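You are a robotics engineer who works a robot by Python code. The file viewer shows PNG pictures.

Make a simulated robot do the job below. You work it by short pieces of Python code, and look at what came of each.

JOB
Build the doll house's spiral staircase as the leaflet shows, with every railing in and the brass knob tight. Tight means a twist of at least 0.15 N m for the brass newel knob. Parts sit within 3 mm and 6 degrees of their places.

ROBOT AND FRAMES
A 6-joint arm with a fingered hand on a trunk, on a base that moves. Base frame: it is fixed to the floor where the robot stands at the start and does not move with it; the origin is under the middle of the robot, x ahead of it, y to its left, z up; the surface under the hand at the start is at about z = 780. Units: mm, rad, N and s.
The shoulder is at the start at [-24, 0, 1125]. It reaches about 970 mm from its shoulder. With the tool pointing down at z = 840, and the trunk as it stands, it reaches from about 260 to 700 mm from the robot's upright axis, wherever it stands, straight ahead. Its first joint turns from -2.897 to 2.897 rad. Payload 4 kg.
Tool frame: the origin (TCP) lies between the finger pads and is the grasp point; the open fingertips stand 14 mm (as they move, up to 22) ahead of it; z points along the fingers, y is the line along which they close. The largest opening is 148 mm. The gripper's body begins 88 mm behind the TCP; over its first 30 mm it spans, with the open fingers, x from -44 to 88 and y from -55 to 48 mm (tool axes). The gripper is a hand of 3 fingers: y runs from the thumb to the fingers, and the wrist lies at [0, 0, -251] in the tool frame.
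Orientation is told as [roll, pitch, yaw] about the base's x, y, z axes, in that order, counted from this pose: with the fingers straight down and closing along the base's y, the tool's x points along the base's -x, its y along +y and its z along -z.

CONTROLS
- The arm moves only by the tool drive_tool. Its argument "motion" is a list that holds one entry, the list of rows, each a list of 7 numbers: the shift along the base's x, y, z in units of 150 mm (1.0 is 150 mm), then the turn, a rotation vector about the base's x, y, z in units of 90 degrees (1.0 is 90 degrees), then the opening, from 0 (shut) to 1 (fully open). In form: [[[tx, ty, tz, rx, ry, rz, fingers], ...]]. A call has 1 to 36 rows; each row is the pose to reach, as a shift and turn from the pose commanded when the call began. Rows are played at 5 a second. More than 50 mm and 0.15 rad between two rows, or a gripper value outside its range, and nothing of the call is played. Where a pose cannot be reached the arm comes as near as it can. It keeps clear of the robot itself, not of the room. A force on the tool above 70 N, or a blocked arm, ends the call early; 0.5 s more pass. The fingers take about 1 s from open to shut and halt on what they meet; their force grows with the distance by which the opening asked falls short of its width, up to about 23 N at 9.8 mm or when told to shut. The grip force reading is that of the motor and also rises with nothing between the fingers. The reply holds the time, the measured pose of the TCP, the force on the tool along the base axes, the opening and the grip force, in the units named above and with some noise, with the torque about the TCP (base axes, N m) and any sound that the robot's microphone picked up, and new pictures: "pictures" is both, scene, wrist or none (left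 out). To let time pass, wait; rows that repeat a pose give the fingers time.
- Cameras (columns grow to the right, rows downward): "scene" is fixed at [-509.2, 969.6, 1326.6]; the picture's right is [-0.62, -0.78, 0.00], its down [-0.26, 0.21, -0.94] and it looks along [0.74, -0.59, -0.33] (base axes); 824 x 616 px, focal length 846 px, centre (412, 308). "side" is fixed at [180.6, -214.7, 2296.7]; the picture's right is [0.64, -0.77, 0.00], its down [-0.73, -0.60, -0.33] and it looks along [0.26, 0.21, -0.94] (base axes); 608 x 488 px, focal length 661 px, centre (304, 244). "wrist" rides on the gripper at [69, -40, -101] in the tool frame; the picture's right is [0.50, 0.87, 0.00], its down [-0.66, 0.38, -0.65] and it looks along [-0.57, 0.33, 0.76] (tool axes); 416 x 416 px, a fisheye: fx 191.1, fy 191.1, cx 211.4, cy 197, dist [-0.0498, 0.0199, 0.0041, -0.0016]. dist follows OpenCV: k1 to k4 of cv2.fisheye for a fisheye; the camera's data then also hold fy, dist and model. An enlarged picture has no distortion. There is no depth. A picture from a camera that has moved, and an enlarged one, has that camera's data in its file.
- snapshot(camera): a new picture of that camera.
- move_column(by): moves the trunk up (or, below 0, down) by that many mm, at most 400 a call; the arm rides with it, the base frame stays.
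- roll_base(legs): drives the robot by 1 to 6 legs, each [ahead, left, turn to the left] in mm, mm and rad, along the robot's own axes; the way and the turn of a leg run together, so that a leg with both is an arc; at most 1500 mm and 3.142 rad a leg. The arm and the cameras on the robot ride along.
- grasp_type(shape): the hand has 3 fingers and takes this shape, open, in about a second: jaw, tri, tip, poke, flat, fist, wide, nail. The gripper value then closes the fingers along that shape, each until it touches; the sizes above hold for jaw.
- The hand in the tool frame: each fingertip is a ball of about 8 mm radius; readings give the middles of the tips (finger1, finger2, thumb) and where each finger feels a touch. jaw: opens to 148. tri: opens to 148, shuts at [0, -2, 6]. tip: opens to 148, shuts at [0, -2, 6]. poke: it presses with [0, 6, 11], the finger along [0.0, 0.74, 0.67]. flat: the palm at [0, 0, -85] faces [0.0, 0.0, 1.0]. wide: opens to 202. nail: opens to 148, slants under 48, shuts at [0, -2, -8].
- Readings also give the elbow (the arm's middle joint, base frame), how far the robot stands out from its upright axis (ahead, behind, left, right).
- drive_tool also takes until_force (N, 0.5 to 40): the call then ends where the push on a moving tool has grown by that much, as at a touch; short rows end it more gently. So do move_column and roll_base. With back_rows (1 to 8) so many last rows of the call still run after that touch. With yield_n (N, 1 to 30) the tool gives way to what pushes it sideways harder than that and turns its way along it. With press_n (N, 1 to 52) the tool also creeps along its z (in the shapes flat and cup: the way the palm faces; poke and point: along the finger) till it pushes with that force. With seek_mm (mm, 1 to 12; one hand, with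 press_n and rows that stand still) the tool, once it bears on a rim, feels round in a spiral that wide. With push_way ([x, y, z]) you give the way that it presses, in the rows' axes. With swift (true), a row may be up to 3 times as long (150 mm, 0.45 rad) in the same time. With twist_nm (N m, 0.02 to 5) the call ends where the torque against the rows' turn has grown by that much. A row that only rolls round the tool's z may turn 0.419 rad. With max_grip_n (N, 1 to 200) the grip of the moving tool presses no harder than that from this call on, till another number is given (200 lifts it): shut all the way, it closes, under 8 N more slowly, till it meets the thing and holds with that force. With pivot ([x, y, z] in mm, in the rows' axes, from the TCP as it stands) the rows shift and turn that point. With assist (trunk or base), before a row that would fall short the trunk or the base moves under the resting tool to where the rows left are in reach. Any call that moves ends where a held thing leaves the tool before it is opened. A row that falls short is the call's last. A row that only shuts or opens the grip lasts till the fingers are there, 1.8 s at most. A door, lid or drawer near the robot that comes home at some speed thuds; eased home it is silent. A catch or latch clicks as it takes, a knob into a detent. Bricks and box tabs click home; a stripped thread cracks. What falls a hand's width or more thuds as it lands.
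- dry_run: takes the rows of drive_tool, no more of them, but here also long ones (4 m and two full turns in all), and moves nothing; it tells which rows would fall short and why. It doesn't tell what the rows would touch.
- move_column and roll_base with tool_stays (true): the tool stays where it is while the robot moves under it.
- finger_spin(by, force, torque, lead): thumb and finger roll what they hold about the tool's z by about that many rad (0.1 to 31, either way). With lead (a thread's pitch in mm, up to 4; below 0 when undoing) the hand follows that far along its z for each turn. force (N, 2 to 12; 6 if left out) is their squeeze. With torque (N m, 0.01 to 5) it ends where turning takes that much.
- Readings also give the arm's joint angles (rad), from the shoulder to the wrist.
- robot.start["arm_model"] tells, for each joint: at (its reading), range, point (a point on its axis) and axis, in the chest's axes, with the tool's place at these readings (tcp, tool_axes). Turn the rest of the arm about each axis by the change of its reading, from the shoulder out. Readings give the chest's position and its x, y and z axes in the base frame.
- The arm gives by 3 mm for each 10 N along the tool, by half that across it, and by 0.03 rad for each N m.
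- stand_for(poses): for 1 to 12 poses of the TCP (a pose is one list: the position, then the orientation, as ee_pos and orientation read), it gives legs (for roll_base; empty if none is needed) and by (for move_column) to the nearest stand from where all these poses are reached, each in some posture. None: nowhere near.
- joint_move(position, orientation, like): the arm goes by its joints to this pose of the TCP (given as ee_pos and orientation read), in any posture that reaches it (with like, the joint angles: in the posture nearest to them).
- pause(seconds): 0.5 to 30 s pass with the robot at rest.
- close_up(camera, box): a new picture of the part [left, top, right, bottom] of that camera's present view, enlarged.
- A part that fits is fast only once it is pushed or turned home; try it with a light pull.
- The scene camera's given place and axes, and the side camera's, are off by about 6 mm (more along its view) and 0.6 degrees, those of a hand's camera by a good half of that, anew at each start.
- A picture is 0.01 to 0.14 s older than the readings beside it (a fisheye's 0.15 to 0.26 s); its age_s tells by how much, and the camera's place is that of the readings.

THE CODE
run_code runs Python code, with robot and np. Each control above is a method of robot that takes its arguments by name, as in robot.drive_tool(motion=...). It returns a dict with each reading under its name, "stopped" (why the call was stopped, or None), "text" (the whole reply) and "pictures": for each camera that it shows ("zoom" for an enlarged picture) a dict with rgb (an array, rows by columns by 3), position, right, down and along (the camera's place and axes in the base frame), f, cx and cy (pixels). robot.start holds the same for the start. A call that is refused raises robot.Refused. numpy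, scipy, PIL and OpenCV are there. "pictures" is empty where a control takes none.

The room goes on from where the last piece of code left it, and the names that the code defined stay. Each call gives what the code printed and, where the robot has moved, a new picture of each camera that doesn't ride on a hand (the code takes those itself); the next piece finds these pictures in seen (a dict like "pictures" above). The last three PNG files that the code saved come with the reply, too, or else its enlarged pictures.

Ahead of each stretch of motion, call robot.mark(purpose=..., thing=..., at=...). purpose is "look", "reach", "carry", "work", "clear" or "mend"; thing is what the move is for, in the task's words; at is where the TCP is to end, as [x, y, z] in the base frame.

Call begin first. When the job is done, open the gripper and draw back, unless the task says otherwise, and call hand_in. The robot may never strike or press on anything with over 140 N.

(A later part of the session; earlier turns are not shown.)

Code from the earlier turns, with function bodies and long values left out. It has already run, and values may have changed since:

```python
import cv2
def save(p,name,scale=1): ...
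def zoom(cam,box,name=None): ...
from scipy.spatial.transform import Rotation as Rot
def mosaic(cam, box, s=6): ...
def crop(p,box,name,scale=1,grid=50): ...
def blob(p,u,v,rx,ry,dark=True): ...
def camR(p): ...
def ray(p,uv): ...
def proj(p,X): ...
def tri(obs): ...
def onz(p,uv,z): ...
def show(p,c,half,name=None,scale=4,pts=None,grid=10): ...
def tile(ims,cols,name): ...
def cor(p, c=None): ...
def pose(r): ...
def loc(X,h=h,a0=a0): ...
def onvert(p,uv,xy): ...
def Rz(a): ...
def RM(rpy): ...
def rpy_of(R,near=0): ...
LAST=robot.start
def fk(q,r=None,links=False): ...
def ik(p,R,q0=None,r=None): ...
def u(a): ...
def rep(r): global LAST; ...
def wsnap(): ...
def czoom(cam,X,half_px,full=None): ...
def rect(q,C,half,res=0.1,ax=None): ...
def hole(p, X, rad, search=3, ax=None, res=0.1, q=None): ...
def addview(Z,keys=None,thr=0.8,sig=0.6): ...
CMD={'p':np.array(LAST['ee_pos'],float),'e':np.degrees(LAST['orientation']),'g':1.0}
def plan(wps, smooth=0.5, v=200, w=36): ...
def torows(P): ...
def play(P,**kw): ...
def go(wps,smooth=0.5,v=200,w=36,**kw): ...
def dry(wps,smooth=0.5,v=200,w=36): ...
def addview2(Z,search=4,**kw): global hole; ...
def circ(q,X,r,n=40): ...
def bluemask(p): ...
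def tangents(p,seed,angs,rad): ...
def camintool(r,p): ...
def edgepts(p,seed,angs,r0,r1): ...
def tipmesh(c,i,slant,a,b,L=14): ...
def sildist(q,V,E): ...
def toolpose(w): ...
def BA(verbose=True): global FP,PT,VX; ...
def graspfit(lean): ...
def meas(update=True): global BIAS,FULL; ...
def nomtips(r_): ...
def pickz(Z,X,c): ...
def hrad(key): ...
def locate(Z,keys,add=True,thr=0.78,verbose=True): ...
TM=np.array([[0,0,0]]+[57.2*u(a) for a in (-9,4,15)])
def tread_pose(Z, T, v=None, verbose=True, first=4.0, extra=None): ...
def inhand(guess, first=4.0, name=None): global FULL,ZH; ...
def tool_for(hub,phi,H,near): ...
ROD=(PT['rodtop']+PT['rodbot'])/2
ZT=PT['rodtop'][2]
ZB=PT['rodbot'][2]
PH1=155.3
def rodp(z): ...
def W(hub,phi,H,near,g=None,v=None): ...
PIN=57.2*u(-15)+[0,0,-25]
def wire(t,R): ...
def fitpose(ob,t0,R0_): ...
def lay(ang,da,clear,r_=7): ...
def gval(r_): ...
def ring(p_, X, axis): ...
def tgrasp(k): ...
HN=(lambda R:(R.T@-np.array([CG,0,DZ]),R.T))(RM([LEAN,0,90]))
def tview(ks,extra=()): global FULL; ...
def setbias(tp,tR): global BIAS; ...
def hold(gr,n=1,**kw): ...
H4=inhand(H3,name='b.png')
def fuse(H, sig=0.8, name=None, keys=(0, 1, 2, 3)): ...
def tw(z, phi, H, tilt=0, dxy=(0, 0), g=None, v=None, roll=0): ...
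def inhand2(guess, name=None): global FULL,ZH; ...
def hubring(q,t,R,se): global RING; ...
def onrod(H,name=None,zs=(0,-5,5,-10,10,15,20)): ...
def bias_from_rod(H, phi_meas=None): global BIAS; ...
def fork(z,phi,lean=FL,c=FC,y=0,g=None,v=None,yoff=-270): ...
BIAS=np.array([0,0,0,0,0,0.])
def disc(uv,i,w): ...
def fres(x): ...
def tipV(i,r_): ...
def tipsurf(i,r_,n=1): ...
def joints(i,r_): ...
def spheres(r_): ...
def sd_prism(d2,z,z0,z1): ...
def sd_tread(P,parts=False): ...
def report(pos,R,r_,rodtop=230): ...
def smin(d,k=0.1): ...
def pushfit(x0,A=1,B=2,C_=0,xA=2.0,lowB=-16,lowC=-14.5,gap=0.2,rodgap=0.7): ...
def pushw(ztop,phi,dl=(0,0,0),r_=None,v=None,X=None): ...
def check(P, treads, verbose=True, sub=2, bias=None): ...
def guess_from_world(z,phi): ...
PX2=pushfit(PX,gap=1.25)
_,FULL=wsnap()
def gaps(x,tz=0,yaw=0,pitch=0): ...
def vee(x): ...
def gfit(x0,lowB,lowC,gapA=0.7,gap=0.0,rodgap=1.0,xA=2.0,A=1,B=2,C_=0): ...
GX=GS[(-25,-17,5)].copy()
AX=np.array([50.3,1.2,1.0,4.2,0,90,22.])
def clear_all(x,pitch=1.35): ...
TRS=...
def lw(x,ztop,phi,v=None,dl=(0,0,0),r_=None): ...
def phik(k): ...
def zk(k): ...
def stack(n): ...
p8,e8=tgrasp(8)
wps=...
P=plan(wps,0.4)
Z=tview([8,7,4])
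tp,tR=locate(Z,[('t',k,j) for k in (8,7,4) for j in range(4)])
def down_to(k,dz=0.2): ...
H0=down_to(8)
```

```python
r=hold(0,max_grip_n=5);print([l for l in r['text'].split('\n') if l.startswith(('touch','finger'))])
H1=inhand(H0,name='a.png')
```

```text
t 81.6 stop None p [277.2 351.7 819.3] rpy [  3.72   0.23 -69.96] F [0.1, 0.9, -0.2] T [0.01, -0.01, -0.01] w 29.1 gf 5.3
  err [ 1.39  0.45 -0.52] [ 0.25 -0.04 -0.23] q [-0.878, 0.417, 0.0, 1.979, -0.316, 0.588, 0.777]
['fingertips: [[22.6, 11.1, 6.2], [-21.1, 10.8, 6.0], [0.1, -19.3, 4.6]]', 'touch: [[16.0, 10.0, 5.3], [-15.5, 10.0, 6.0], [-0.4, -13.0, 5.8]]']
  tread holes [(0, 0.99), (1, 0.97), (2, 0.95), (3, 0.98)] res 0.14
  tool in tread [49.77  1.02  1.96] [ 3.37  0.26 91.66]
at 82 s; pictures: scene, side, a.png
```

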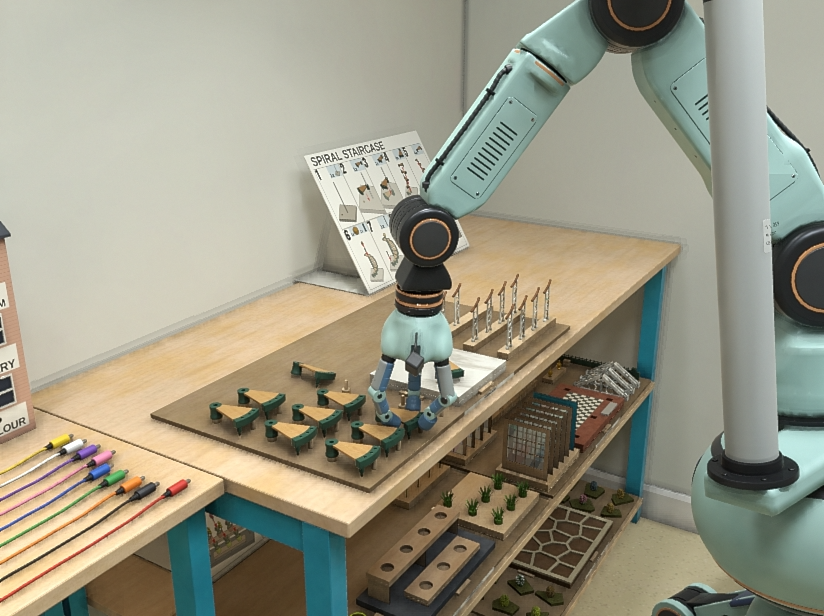

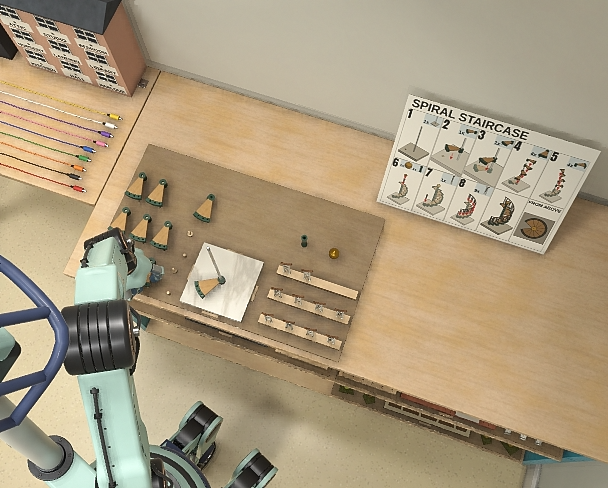

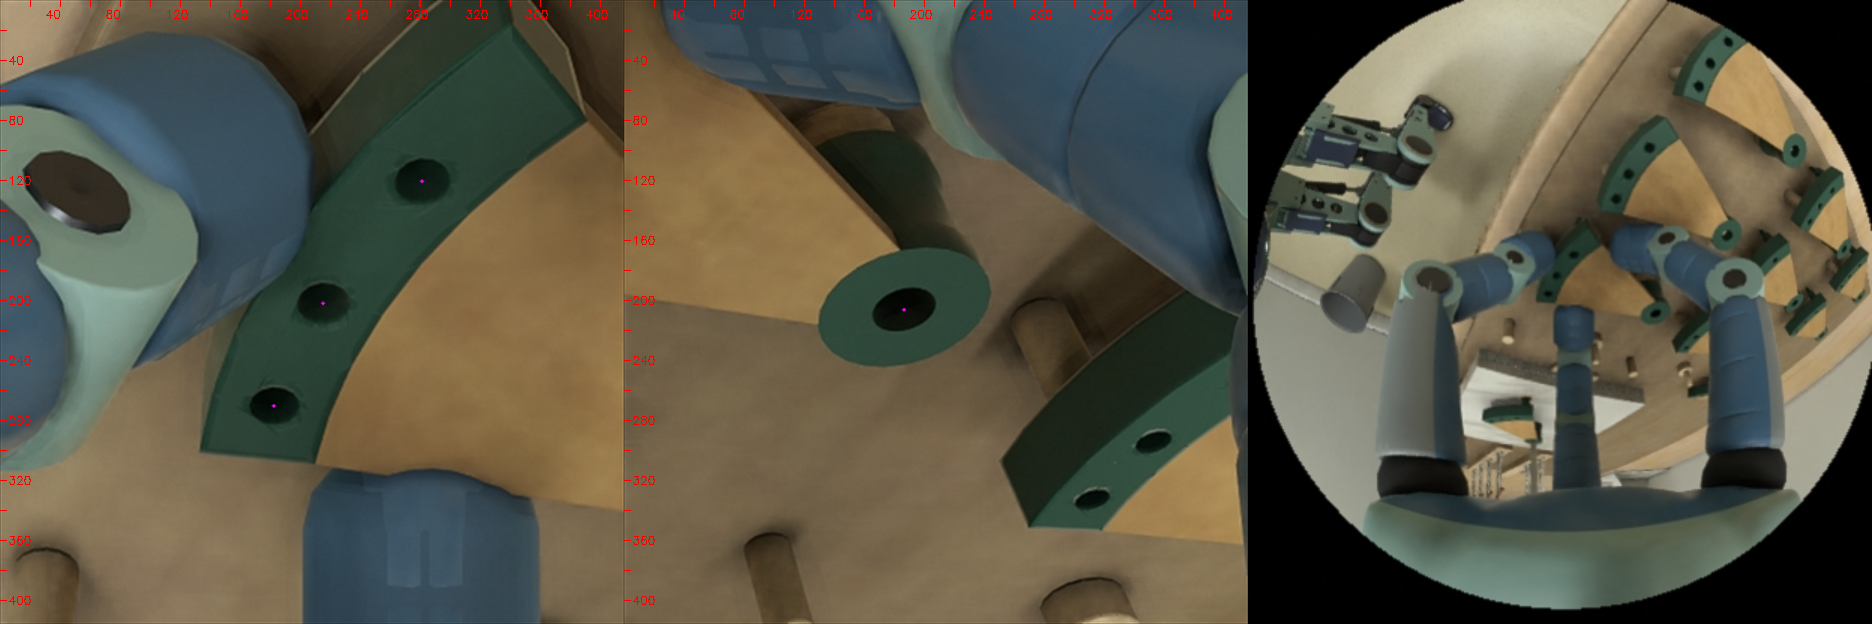

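```python
robot.mark(purpose='carry',thing='second tread',at=lw(GX,zk(2),phik(2))[0].tolist())
def lift_off():
    p=CMD['p'].copy()
    go([(p+[0,0,10],None,0,15),(p+[0,0,26],None,0,50)],0.3)
lift_off();H2=inhand(H1,name='a.png')
```

```text
t 83.4 stop None p [276.3 350.7 846.1] rpy [  3.72   0.23 -69.96] F [0.3, 0.3, 0.4] T [-0.01, 0.0, 0.01] w 27.5 gf 5.1
  err [ 0.49 -0.55  0.28] [ 0.25 -0.04 -0.23] q [-0.885, 0.365, 0.0, 1.97, -0.291, 0.649, 0.752]
  tread holes [(0, 0.99), (1, 0.97), (2, 0.96), (3, 0.98)] res 0.06
  tool in tread [49.91  0.91  1.72] [ 3.4  -0.07 91.37]
at 83 s; pictures: scene, side, a.png
```

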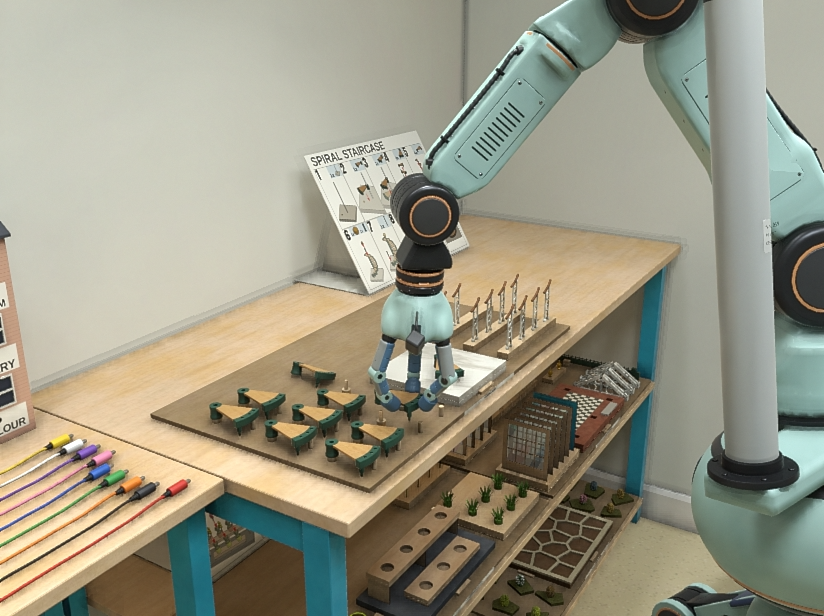

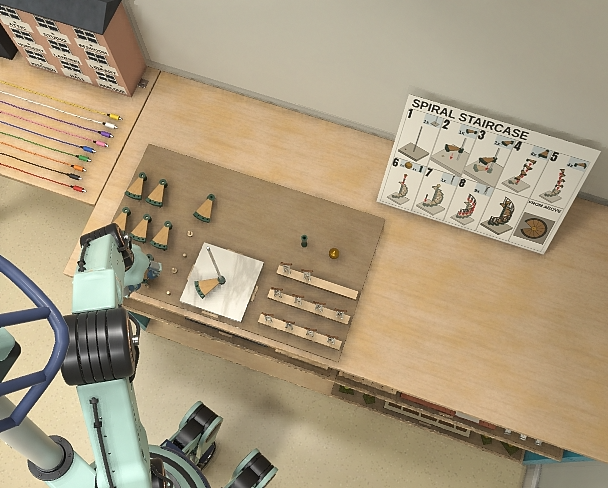

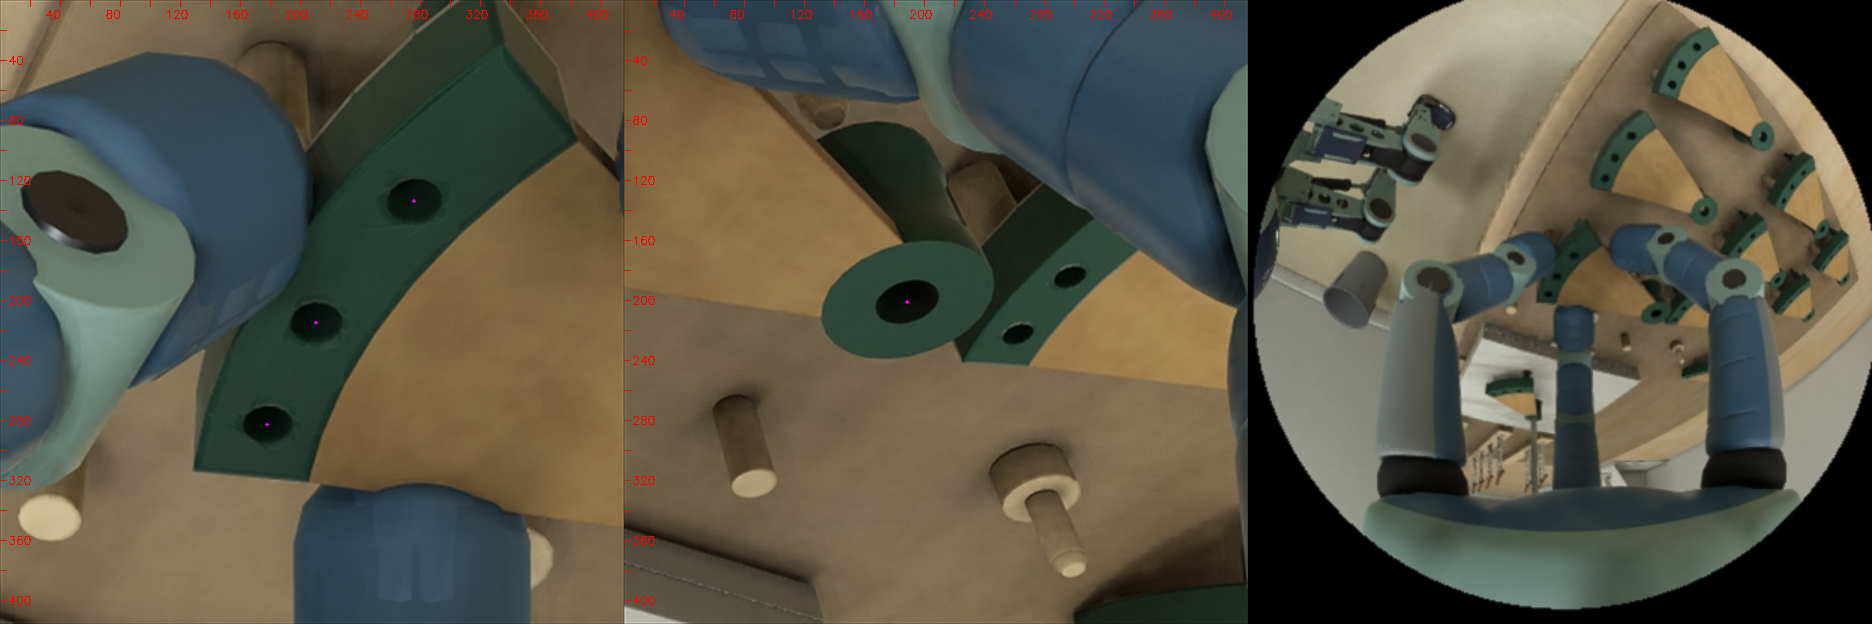

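```python
def ikw(w,q0=None):
    q0=np.array(LAST['joint angles'] if q0 is None else q0,float)
    return ik(w[0],RM(w[1]),q0)
for k in range(2,11):
    q=np.array(LAST['joint angles']);out=[]
    for X,z in ((AX,1050),(GX,1044),(GX,(1044+zk(k))/2),(GX,zk(k))):
        w=lw(X,z,phik(k));q0=np.array([-0.55,0.2,0,2.0,0,0.9,-0.55-np.radians(w[1][2])+0.0]) if not out else q
        q,res=ikw(w,q0);out.append((q[[0,1,3,4,5,6]].round(2).tolist(),round(res,1)))
    print(k,round(phik(k)),*out,sep='\n    ')
```

```text
2
    185
    ([-0.58, -0.05, 1.83, -0.15, 1.14, 0.53], np.float64(0.0))
    ([-0.63, -0.21, 2.12, -0.42, 0.7, -0.03], np.float64(0.0))
    ([-0.59, -0.07, 2.28, -0.65, 0.41, 0.22], np.float64(0.0))
    ([-0.56, 0.17, 2.37, -1.54, 0.23, 1.12], np.float64(0.0))
3
    215
    ([-0.48, -0.07, 1.84, -0.08, 1.13, -0.11], np.float64(0.0))
    ([-0.38, -0.22, 2.1, 0.16, 0.67, -1.17], np.float64(0.0))
    ([-0.36, -0.09, 2.26, 0.29, 0.4, -1.33], np.float64(0.0))
    ([-0.34, 0.11, 2.34, 0.9, 0.16, -1.96], np.float64(0.0))
4
    245
    ([-0.4, -0.03, 1.78, -0.02, 1.16, -0.74], np.float64(0.0))
    ([-0.21, -0.09, 1.95, 0.45, 0.93, -1.98], np.float64(0.0))
    ([-0.2, 0.01, 2.08, 0.56, 0.73, -2.15], np.float64(0.0))
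    ([-0.19, 0.16, 2.17, 0.75, 0.54, -2.4], np.float64(0.0))
5
    275
    ([-0.35, 0.05, 1.68, 0.01, 1.22, -1.32], np.float64(0.0))
    ([-0.17, 0.09, 1.71, 0.44, 1.23, -2.47], np.float64(0.0))
    ([-0.16, 0.16, 1.82, 0.48, 1.06, -2.57], np.float64(0.0))
    ([-0.16, 0.27, 1.9, 0.55, 0.9, -2.68], np.float64(0.0))
6
    305
    ([-0.36, 0.15, 1.54, 0.0, 1.3, -1.84], np.float64(0.0))
    ([-0.22, 0.28, 1.43, 0.34, 1.5, -2.84], np.float64(0.0))
    ([-0.21, 0.33, 1.54, 0.35, 1.35, -2.9], np.float64(0.0))
    ([-0.21, 0.4, 1.61, 0.37, 1.21, -2.96], np.float64(0.0))
7
    335
    ([-0.4, 0.23, 1.42, -0.02, 1.37, -2.31], np.float64(0.0))
    ([-0.32, 0.44, 1.17, 0.2, 1.73, -3.19], np.float64(0.0))
    ([-0.31, 0.47, 1.28, 0.19, 1.59, -3.23], np.float64(0.0))
    ([-0.31, 0.52, 1.36, 0.19, 1.47, -3.26], np.float64(0.0))
8
    365
    ([-0.46, 0.29, 1.34, -0.06, 1.41, -2.77], np.float64(0.0))
    ([-0.44, 0.54, 1.01, 0.01, 1.86, -3.58], np.float64(0.0))
    ([-0.43, 0.55, 1.11, 0.01, 1.74, -3.59], np.float64(0.0))
    ([-0.43, 0.58, 1.19, 0.01, 1.63, -3.6], np.float64(0.0))
9
    395
    ([-0.53, 0.3, 1.34, -0.11, 1.42, -3.21], np.float64(0.0))
    ([-0.57, 0.54, 1.03, -0.18, 1.86, -3.99], np.float64(0.0))
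    ([-0.56, 0.55, 1.12, -0.18, 1.76, -3.97], np.float64(0.0))
    ([-0.56, 0.57, 1.18, -0.18, 1.67, -3.96], np.float64(0.0))
10
    425
    ([-0.6, 0.26, 1.4, -0.15, 1.39, -3.65], np.float64(0.0))
    ([-0.69, 0.44, 1.22, -0.36, 1.72, -4.36], np.float64(0.0))
    ([-0.69, 0.45, 1.28, -0.36, 1.65, -4.34], np.float64(0.0))
    ([-0.68, 0.47, 1.32, -0.36, 1.59, -4.32], np.float64(0.0))
at 83 s; pictures: none, as the robot has not moved
```

```python
def rowsof(wps): return np.array([np.r_[w[0],w[1],w[2] if w[2] is not None else 0] for w in wps])
for k in (2,3):
    wps=[lw(AX,1075,phik(k))]+[lw(x,1044,phik(k)) for x in TRS]+[lw(GX,z,phik(k)) for z in np.linspace(1044,zk(k),20)]
    print(k,robot.dry_run(motion=[torows(rowsof(wps))])['text'])
```

```text
2 every row is in reach
fingertips at the last pose, as now bent (base frame): [[353.0, 224.0, 839.0], [384.0, 196.0, 850.0], [351.0, 186.0, 834.0]]
3 every row is in reach
fingertips at the last pose, as now bent (base frame): [[350.0, 202.0, 857.0], [391.0, 194.0, 868.0], [368.0, 169.0, 852.0]]
at 83 s; pictures: scene, side
```

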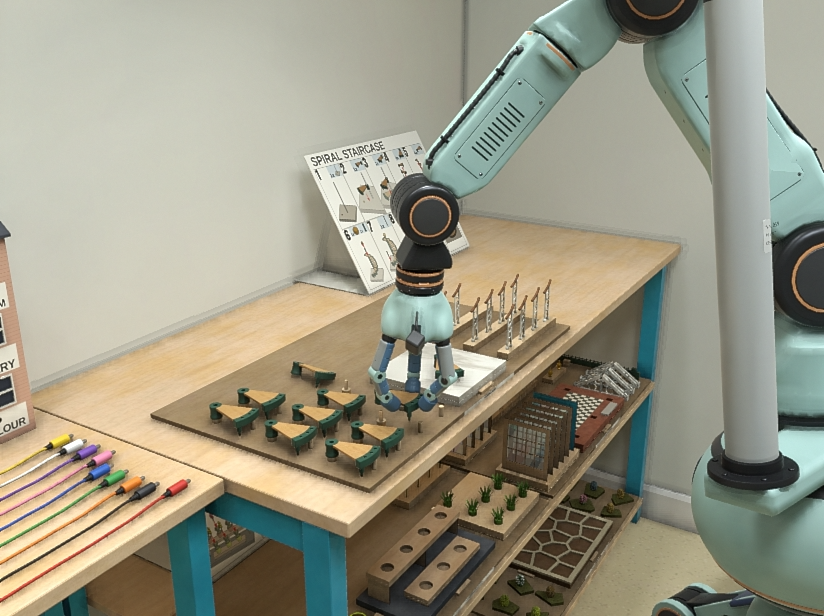

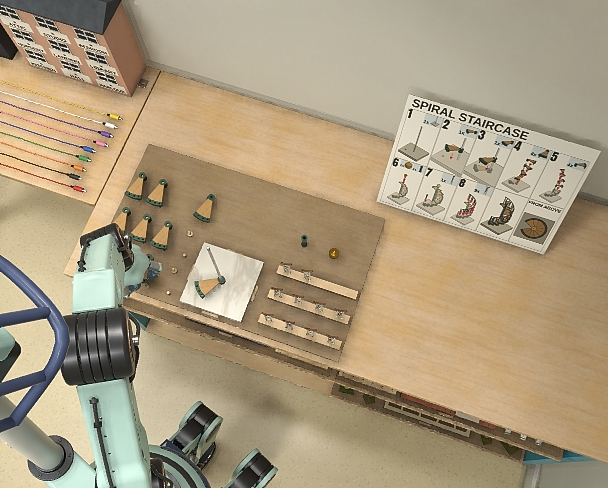

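```python
def carry(H,phi,near,v=160):
    global BIAS
    BIAS=np.zeros(6)
    w2=W(rodp(ZT+18+6),phi,H,near,0,60);w1=W(rodp(ZT+18+20),phi,H,near,0)
    p=CMD['p'];e=CMD['e']
    d=(p-w1[0])*[1,1,0]
    wm=(w1[0]+d*0.55+[0,0,-35],w1[1]+(e-w1[1])*0.4,0);wn=(w1[0]+d/np.linalg.norm(d)*25+[0,0,0],w1[1],0)
    P=plan([wm,wn,w1,w2],0.6,v=v)
    c=check(P,[],verbose=False);print(len(P),'rod clearance',c[:,0].min().round(1))
    # hub foot against the rod
    Q=np.array([s[:3]+RM(s[3:6])@(H[0]+H[1]@[0,0,-18]) for s in P]);print(np.c_[np.hypot(*(Q-ROD)[:,:2].T),Q[:,2]-ZT][-7:].round(0).tolist())
    return P
P=carry(H2,phik(2),-85);play(P)
H3=inhand(H2,name='a.png');tp,tR=fuse(H3,name='b.png');setbias(tp,tR);print(BIAS)
```

```text
15 rod clearance 36.6
[[86.0, -18.0], [63.0, -0.0], [36.0, 11.0], [15.0, 15.0], [3.0, 12.0], [0.0, 8.0], [0.0, 6.0]]
t 86.8 stop None p [ 344.4  202.6 1071.5] rpy [  3.55  -0.06 -83.77] F [-0.1, 0.2, 0.2] T [-0.01, 0.01, -0.01] w 28.2 gf 5.2
  err [ 0.93 -0.45 -0.82] [ 0.16  0.01 -0.43] q [-0.586, -0.054, 0.0, 1.78, -0.143, 1.206, 0.515]
  tread holes [(0, 0.99), (1, 0.94), (2, 0.92), (3, 0.94)] res 0.25
  tool in tread [50.27  0.88  1.75] [ 3.16 -0.33 91.61]
  fuse [('side', 0, 0.95), ('side', 3, 0.88)] x [-0.88 -0.27 -0.24 -0.    0.01 -0.01] res 0.4
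  hub-rod [ 0.12 -0.69] z 1070.13 foot-rod [ 0.24 -0.63] tread rpy [  -0.15    0.4  -175.47]
[-0.32 -0.03 -0.8   0.17 -0.12 -0.53]
at 87 s; pictures: scene, side, a.png, b.png
```

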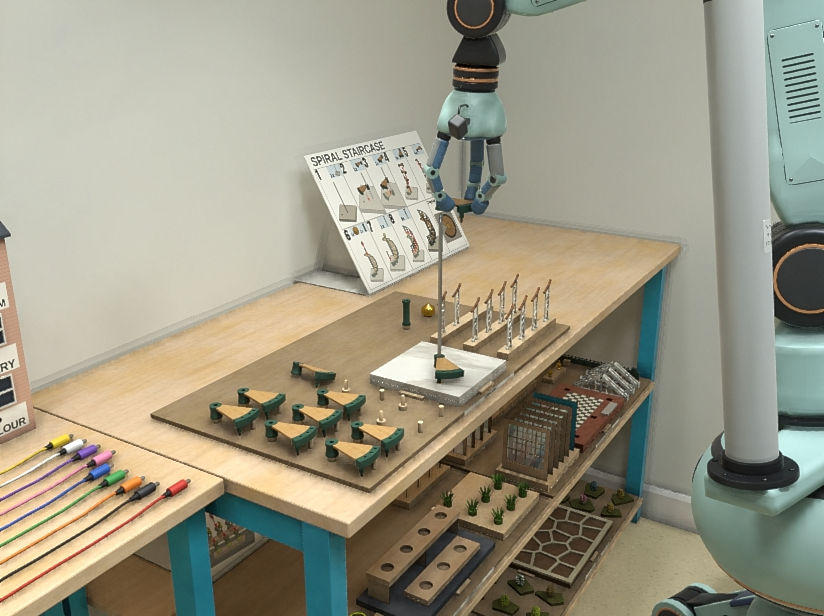

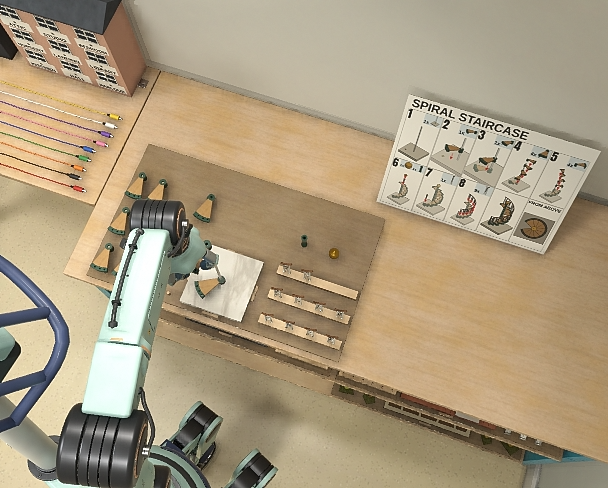

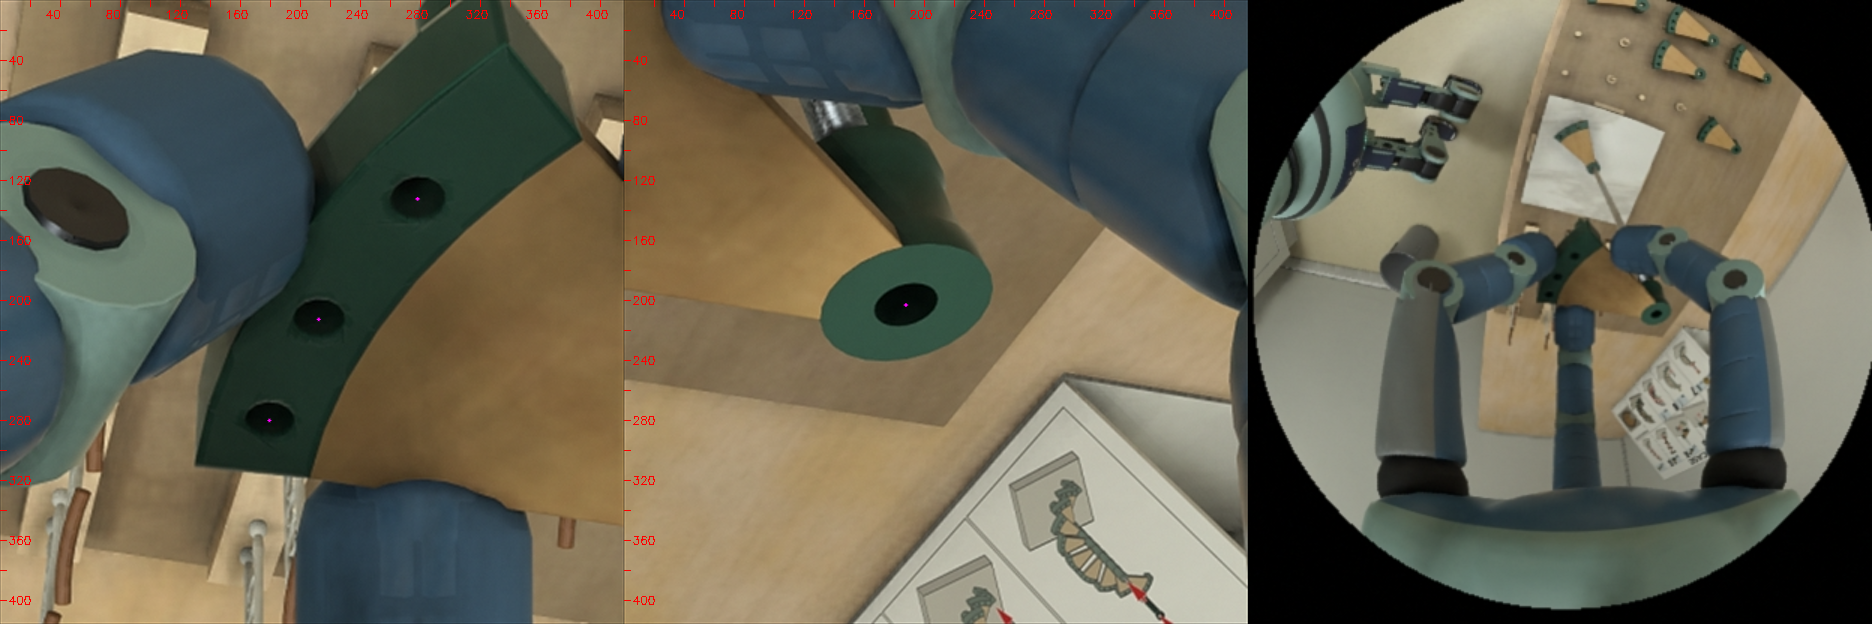

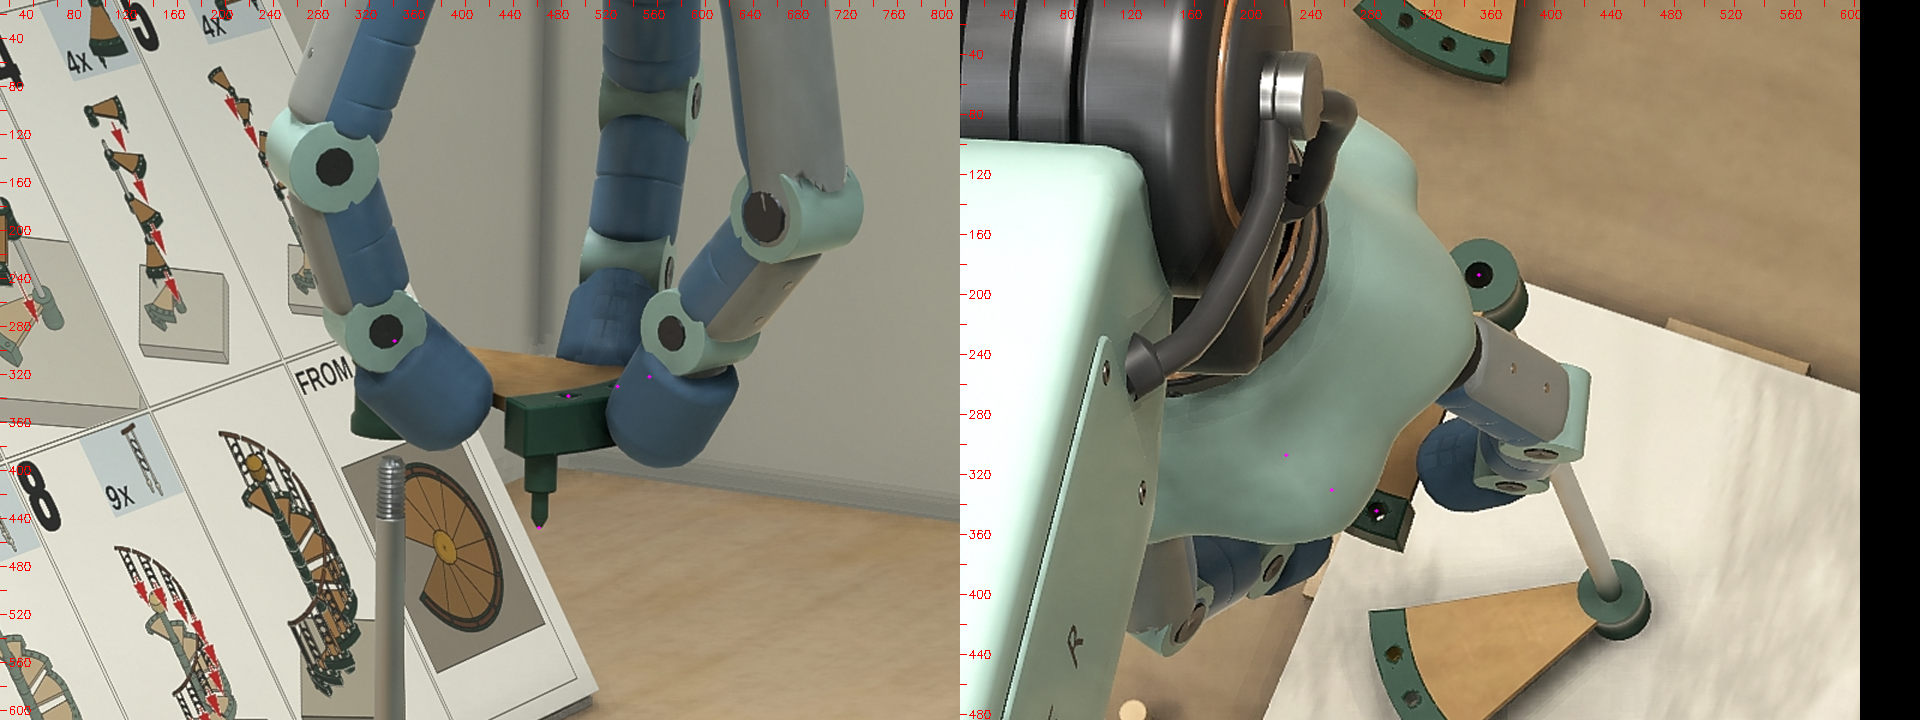

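```python
def thread1(H,tp,tR,depth=10):
    hub=tp+tR@H[0];foot=hub-18*(tR@H[1])[:,2];d=(ROD-foot)*[1,1,0];h=foot[2]-ZT;p=CMD['p'].copy()
    return go([(p+d-[0,0,h-2],None,0,12),(p+d-[0,0,h+depth],None,0,14)],0.2,until_force=2.5)
r=thread1(H3,tp,tR)
H4=inhand(H3,name='a.png');tp,tR=toolpose(FULL);print('hub',tp+tR@H4[0]-np.r_[ROD[:2],0])
save(czoom('scene',rodp(ZT)+20*u(185),69),'b.png')
```

```text
t 89.0 stop stopped in row 7: the force on the tool changed by as much as was asked; the commanded pose now lies on the row's line, as far along as the tool got p [ 343.1  204.  1058.1] rpy [  3.55  -0.17 -83.77] F [0.7, 0.0, -0.1] T [0.04, 0.04, 0.02] w 26.9 gf 4.6
t: 89.0
ee_pos: [343.1, 204.0, 1058.1]
orientation: [0.062, -0.003, -1.462]
force: [0.7, 0.0, -0.1]
torque: [0.04, 0.04, 0.02]
grip_width: 26.9
gripper_force: 4.6
shape: jaw
fingertips: [[20.4, 9.5, 4.5], [-20.9, 9.1, 4.2], [0.2, -15.8, 4.2]]
touch: [[15.6, 8.4, 6.1], [-15.1, 8.1, 5.8], [0.2, -12.9, 12.3]]
joint angles: [-0.585, -0.045, 0.0, 1.812, -0.147, 1.166, 0.518]
elbow: [47.1, 10.2, 1390.7]
Traceback (most recent call last):
  File "code91", line 5, in <module>
    H4=inhand(H3,name='a.png');tp,tR=toolpose(FULL);print('hub',tp+tR@H4[0]-np.r_[ROD[:2],0])
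  File "code28", line 25, in inhand
    t,R=tread_pose(ZH,(t,R),first=first)
        ~~~~~~~~~~^^^^^^^^^^^^^^^^^^^^^^
  File "code28", line 17, in tread_pose
    s_=least_squares(f,np.zeros(6));t=t0+s_.x[:3];R=R0_@Rot.from_rotvec(np.radians(s_.x[3:])).as_matrix()
  File "code28", line 16, in f
    return np.r_[np.concatenate([(proj(q,t0+x[:3]+Rr@TM[j])-uv)/(q['f']*0.0004) for q,uv,j,_ in ob]),x/[5,5,5,5,5,5]]
                 ~~~~~~~~~~~~~~^^^^^^^^^^^^^^^^^^^^^^^^^^^^^^^^^^^^^^^^^^^^^^^^^^^^^^^^^^^^^^^^^^^^^
ValueError: need at least one array to concatenate
at 89 s; pictures: scene, side, 421_zoom.png, 422_zoom.png
```

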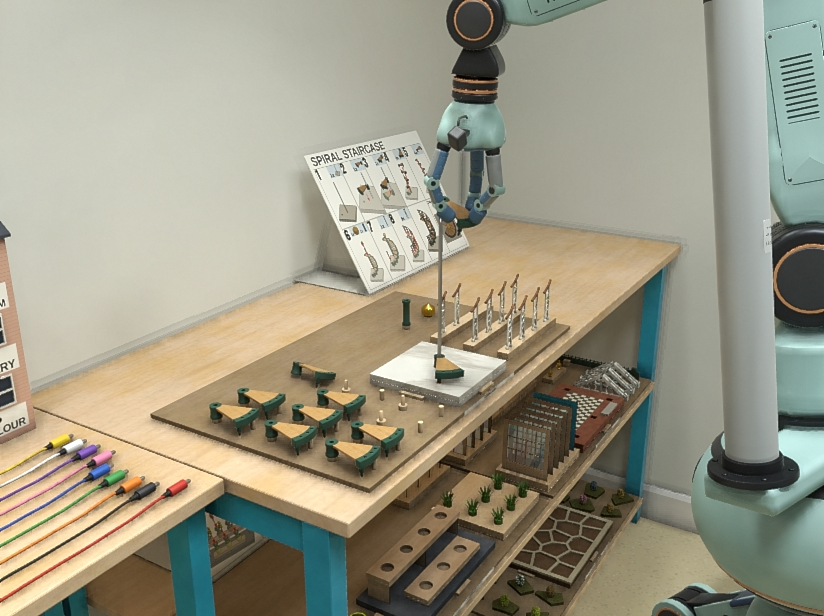

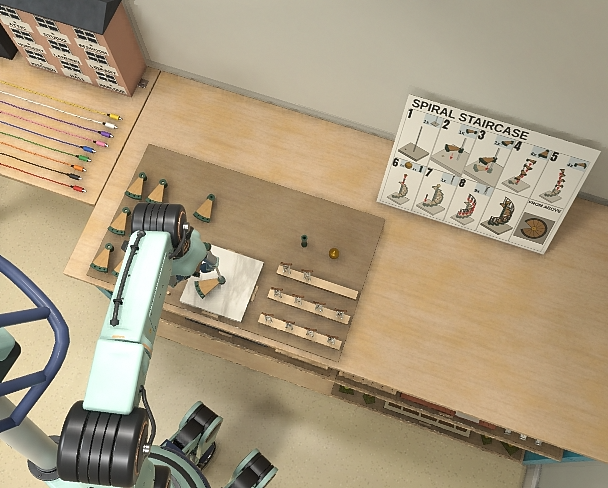

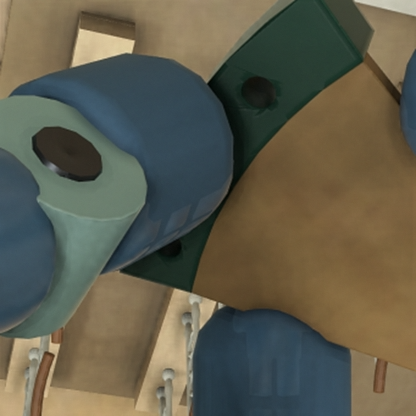

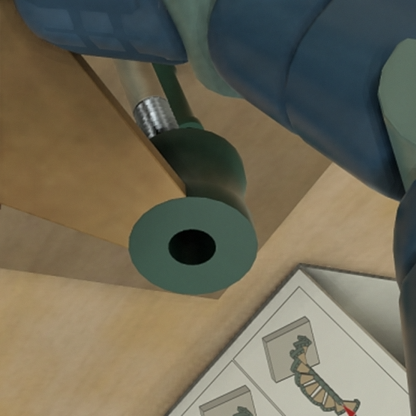

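```python
r,FULL=wsnap();tp,tR=toolpose(FULL)
zs=czoom('scene',rodp(ZT)+20*u(185)+[0,0,5],69);zd=czoom('side',rodp(ZT+10)+20*u(185),50.6)
t=tp+tR@H3[0];R=tR@H3[1]
ZH=[czoom('wrist',t+R@X,35,FULL) for X in (TM[2],TM[0])]
tile([show(z,(208,208),208,None,1.5,None,20) for z in ZH]+[cv2.resize(FULL['rgb'],(624,624))],3,'a.png')
show(zs,(412,308),(300,220),'b.png',2.5,None,20);show(zd,(304,244),(300,240),'c.png',2,None,20)
print(tp,rpy_of(tR))
```

```text
[ 342.3   204.49 1057.95] [  3.57  -0.16 -83.79]
at 89 s; pictures: a.png, b.png, c.png
```

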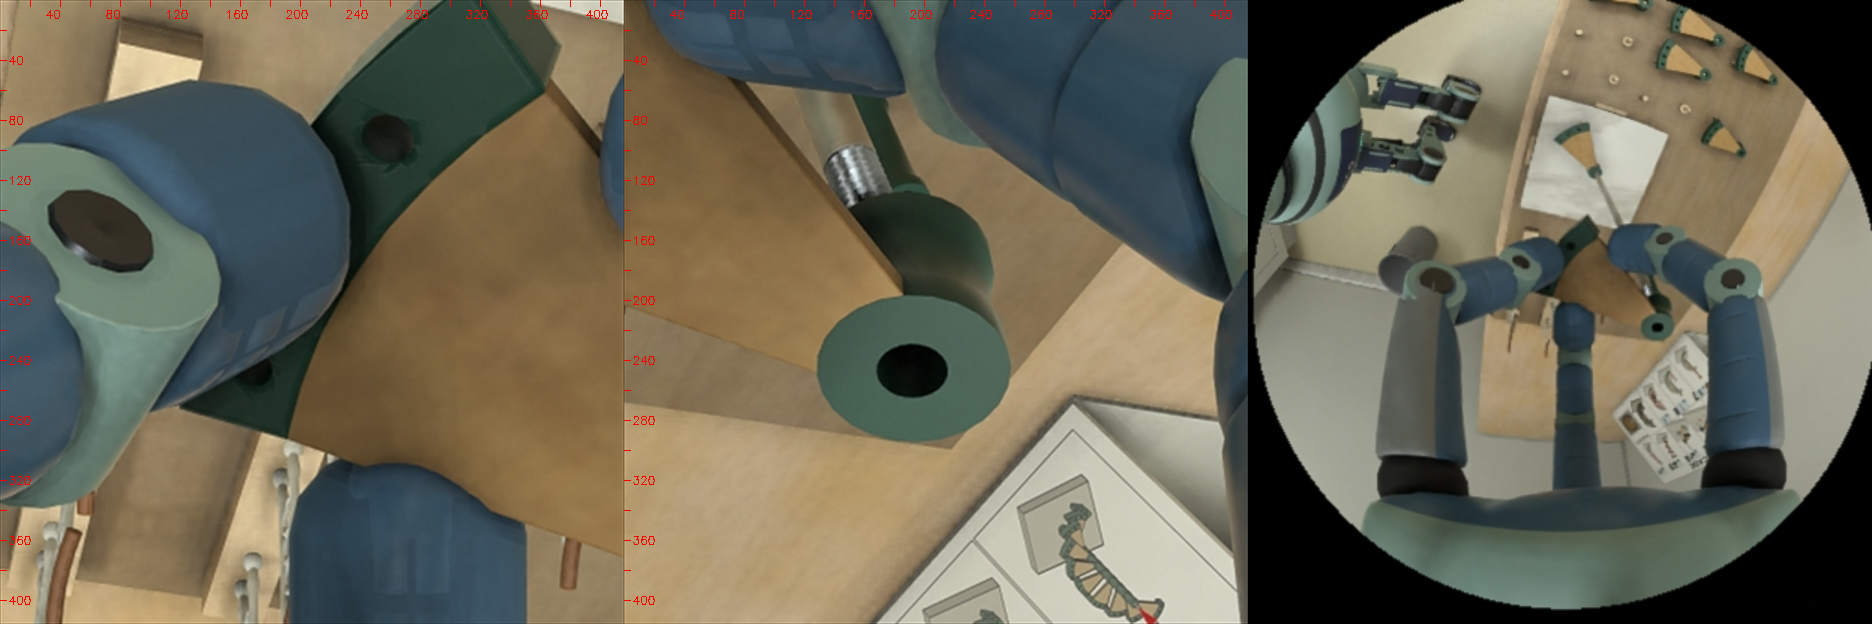

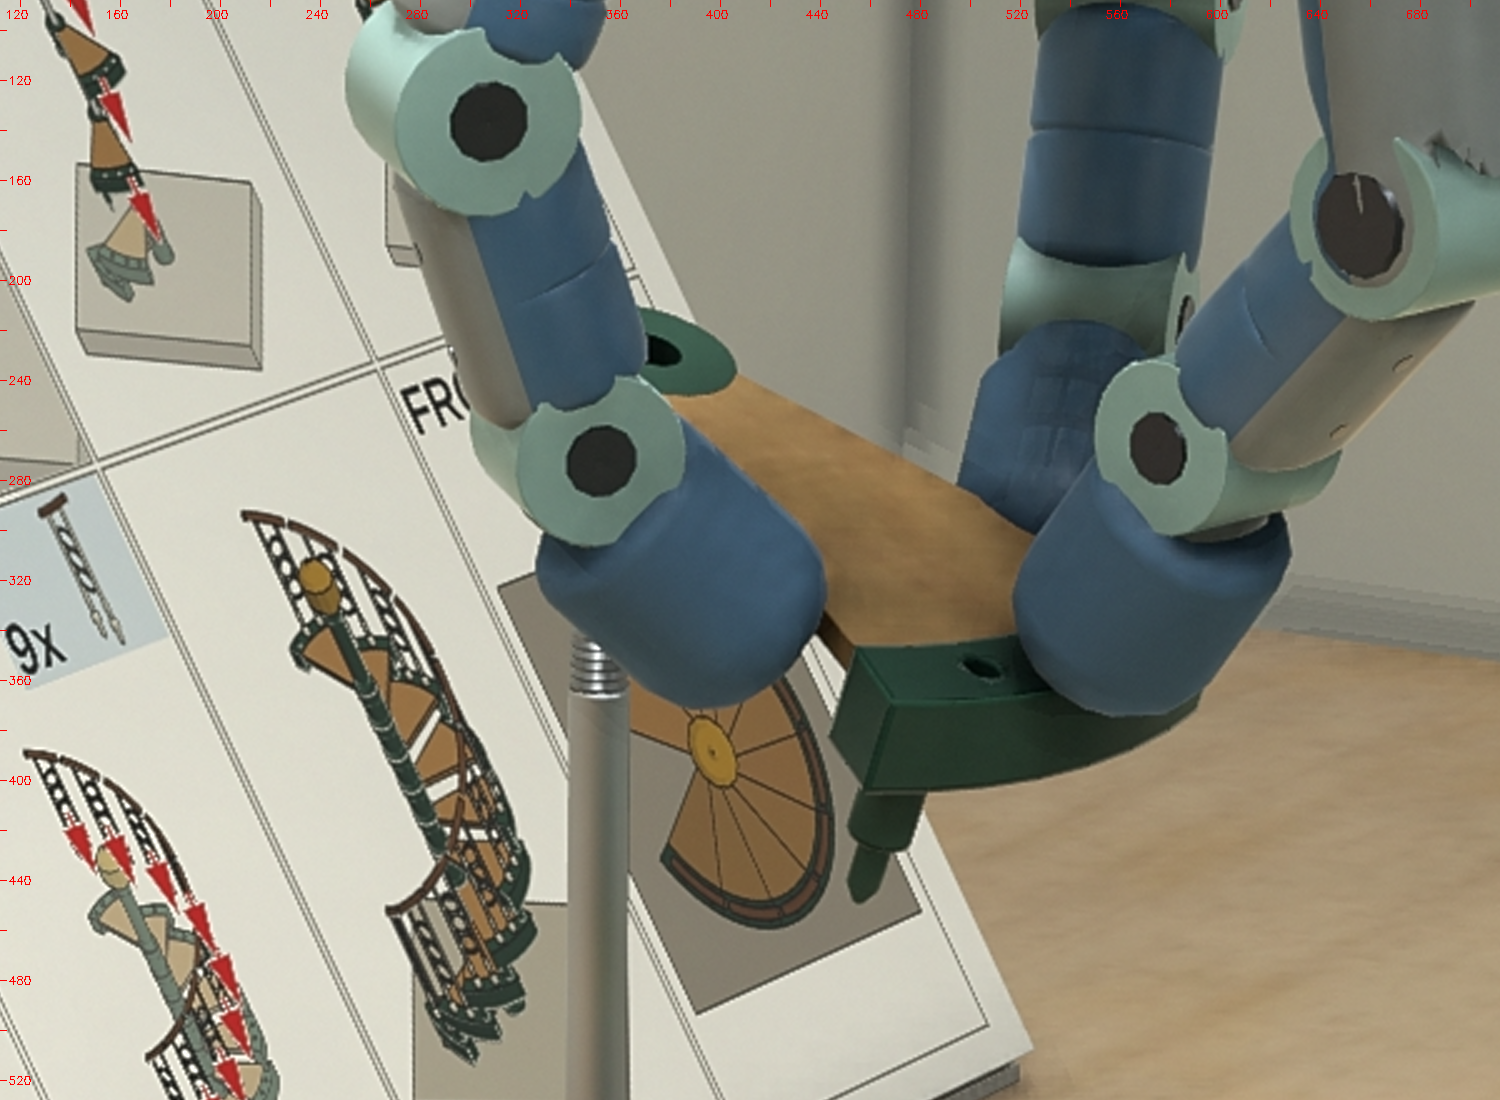

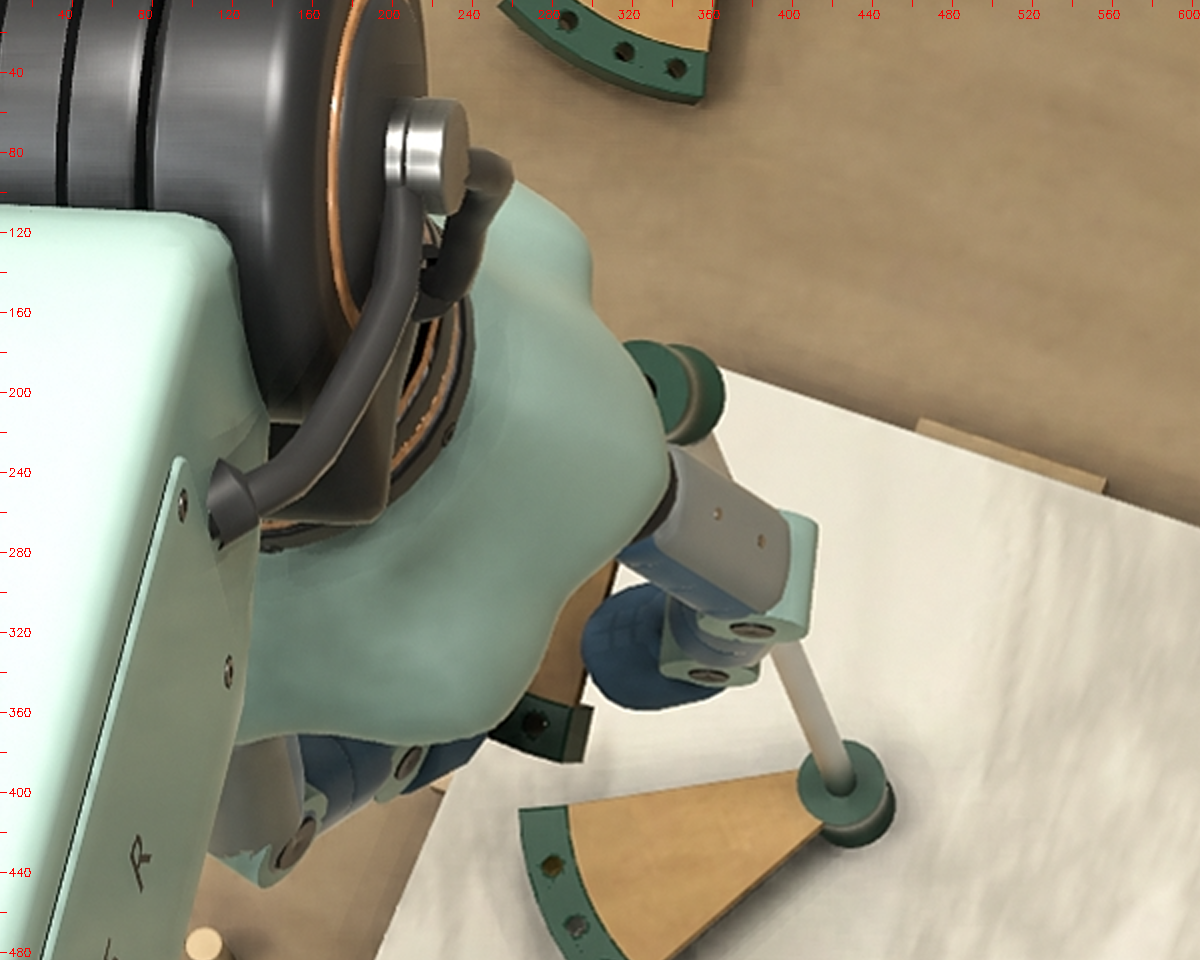

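```python
ob=[(ZH[1],np.array([192.3,247.]),TM[0]),(ZH[0],np.array([258.5,92.5]),TM[1]),(ZH[0],np.array([170.,246.5]),TM[3]),(zs,np.array([505,355.]),TM[1]),(zs,np.array([456.5,449.]),PIN),(zd,np.array([273,365.5]),TM[3])]
t,R=fitpose(ob,t,R@Rot.from_euler('y',20,degrees=True).as_matrix())
print(t-np.r_[ROD[:2],ZT],Rot.from_matrix(R).as_euler('xyz',degrees=True),'foot',t-18*R[:,2]-np.r_[ROD[:2],ZT])
H5=(tR.T@(t-tp),tR.T@R);print('tool in tread',-H5[1].T@H5[0],rpy_of(H5[1].T,90))
tips=np.array(LAST['fingertips']);print('tips in tread',(tips-H5[0])@H5[1]);print('touch in tread',(np.array(LAST['touch'])-H5[0])@H5[1])
print('rod tip in tread',(rodp(ZT)-t)@R)
tile([show(ZH[1],(208,208),208,None,2,proj(cor(ZH[1]),np.r_[wire(t,R),[rodp(ZT-z) for z in range(0,30,3)]]),20),show(zs,(412,308),(208,208),None,2,proj(cor(zs),np.r_[wire(t,R),[rodp(ZT-z) for z in range(0,30,3)]]),20)],2,'a.png')
```

```text
[ 0.19 -0.16 -0.49  0.69 -2.71  0.09 -3.23  0.23 -1.87  0.68 -0.26 -3.89]
[-5.2   1.31 21.48] [   2.29   19.81 -173.75] foot [0.94 1.26 4.56]
tool in tread [46.62  0.64  6.  ] [-16.24   2.13  90.02]
tips in tread [[ 38.76 -20.01  -0.21]
 [ 39.05  21.28  -1.35]
 [ 62.96   0.46   6.4 ]]
touch in tread [[ 40.27 -15.26  -1.62]
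 [ 40.46  15.43  -2.39]
 [ 62.45   0.14  -2.19]]
rod tip in tread [  2.55   0.99 -21.97]
at 89 s; pictures: a.png
```

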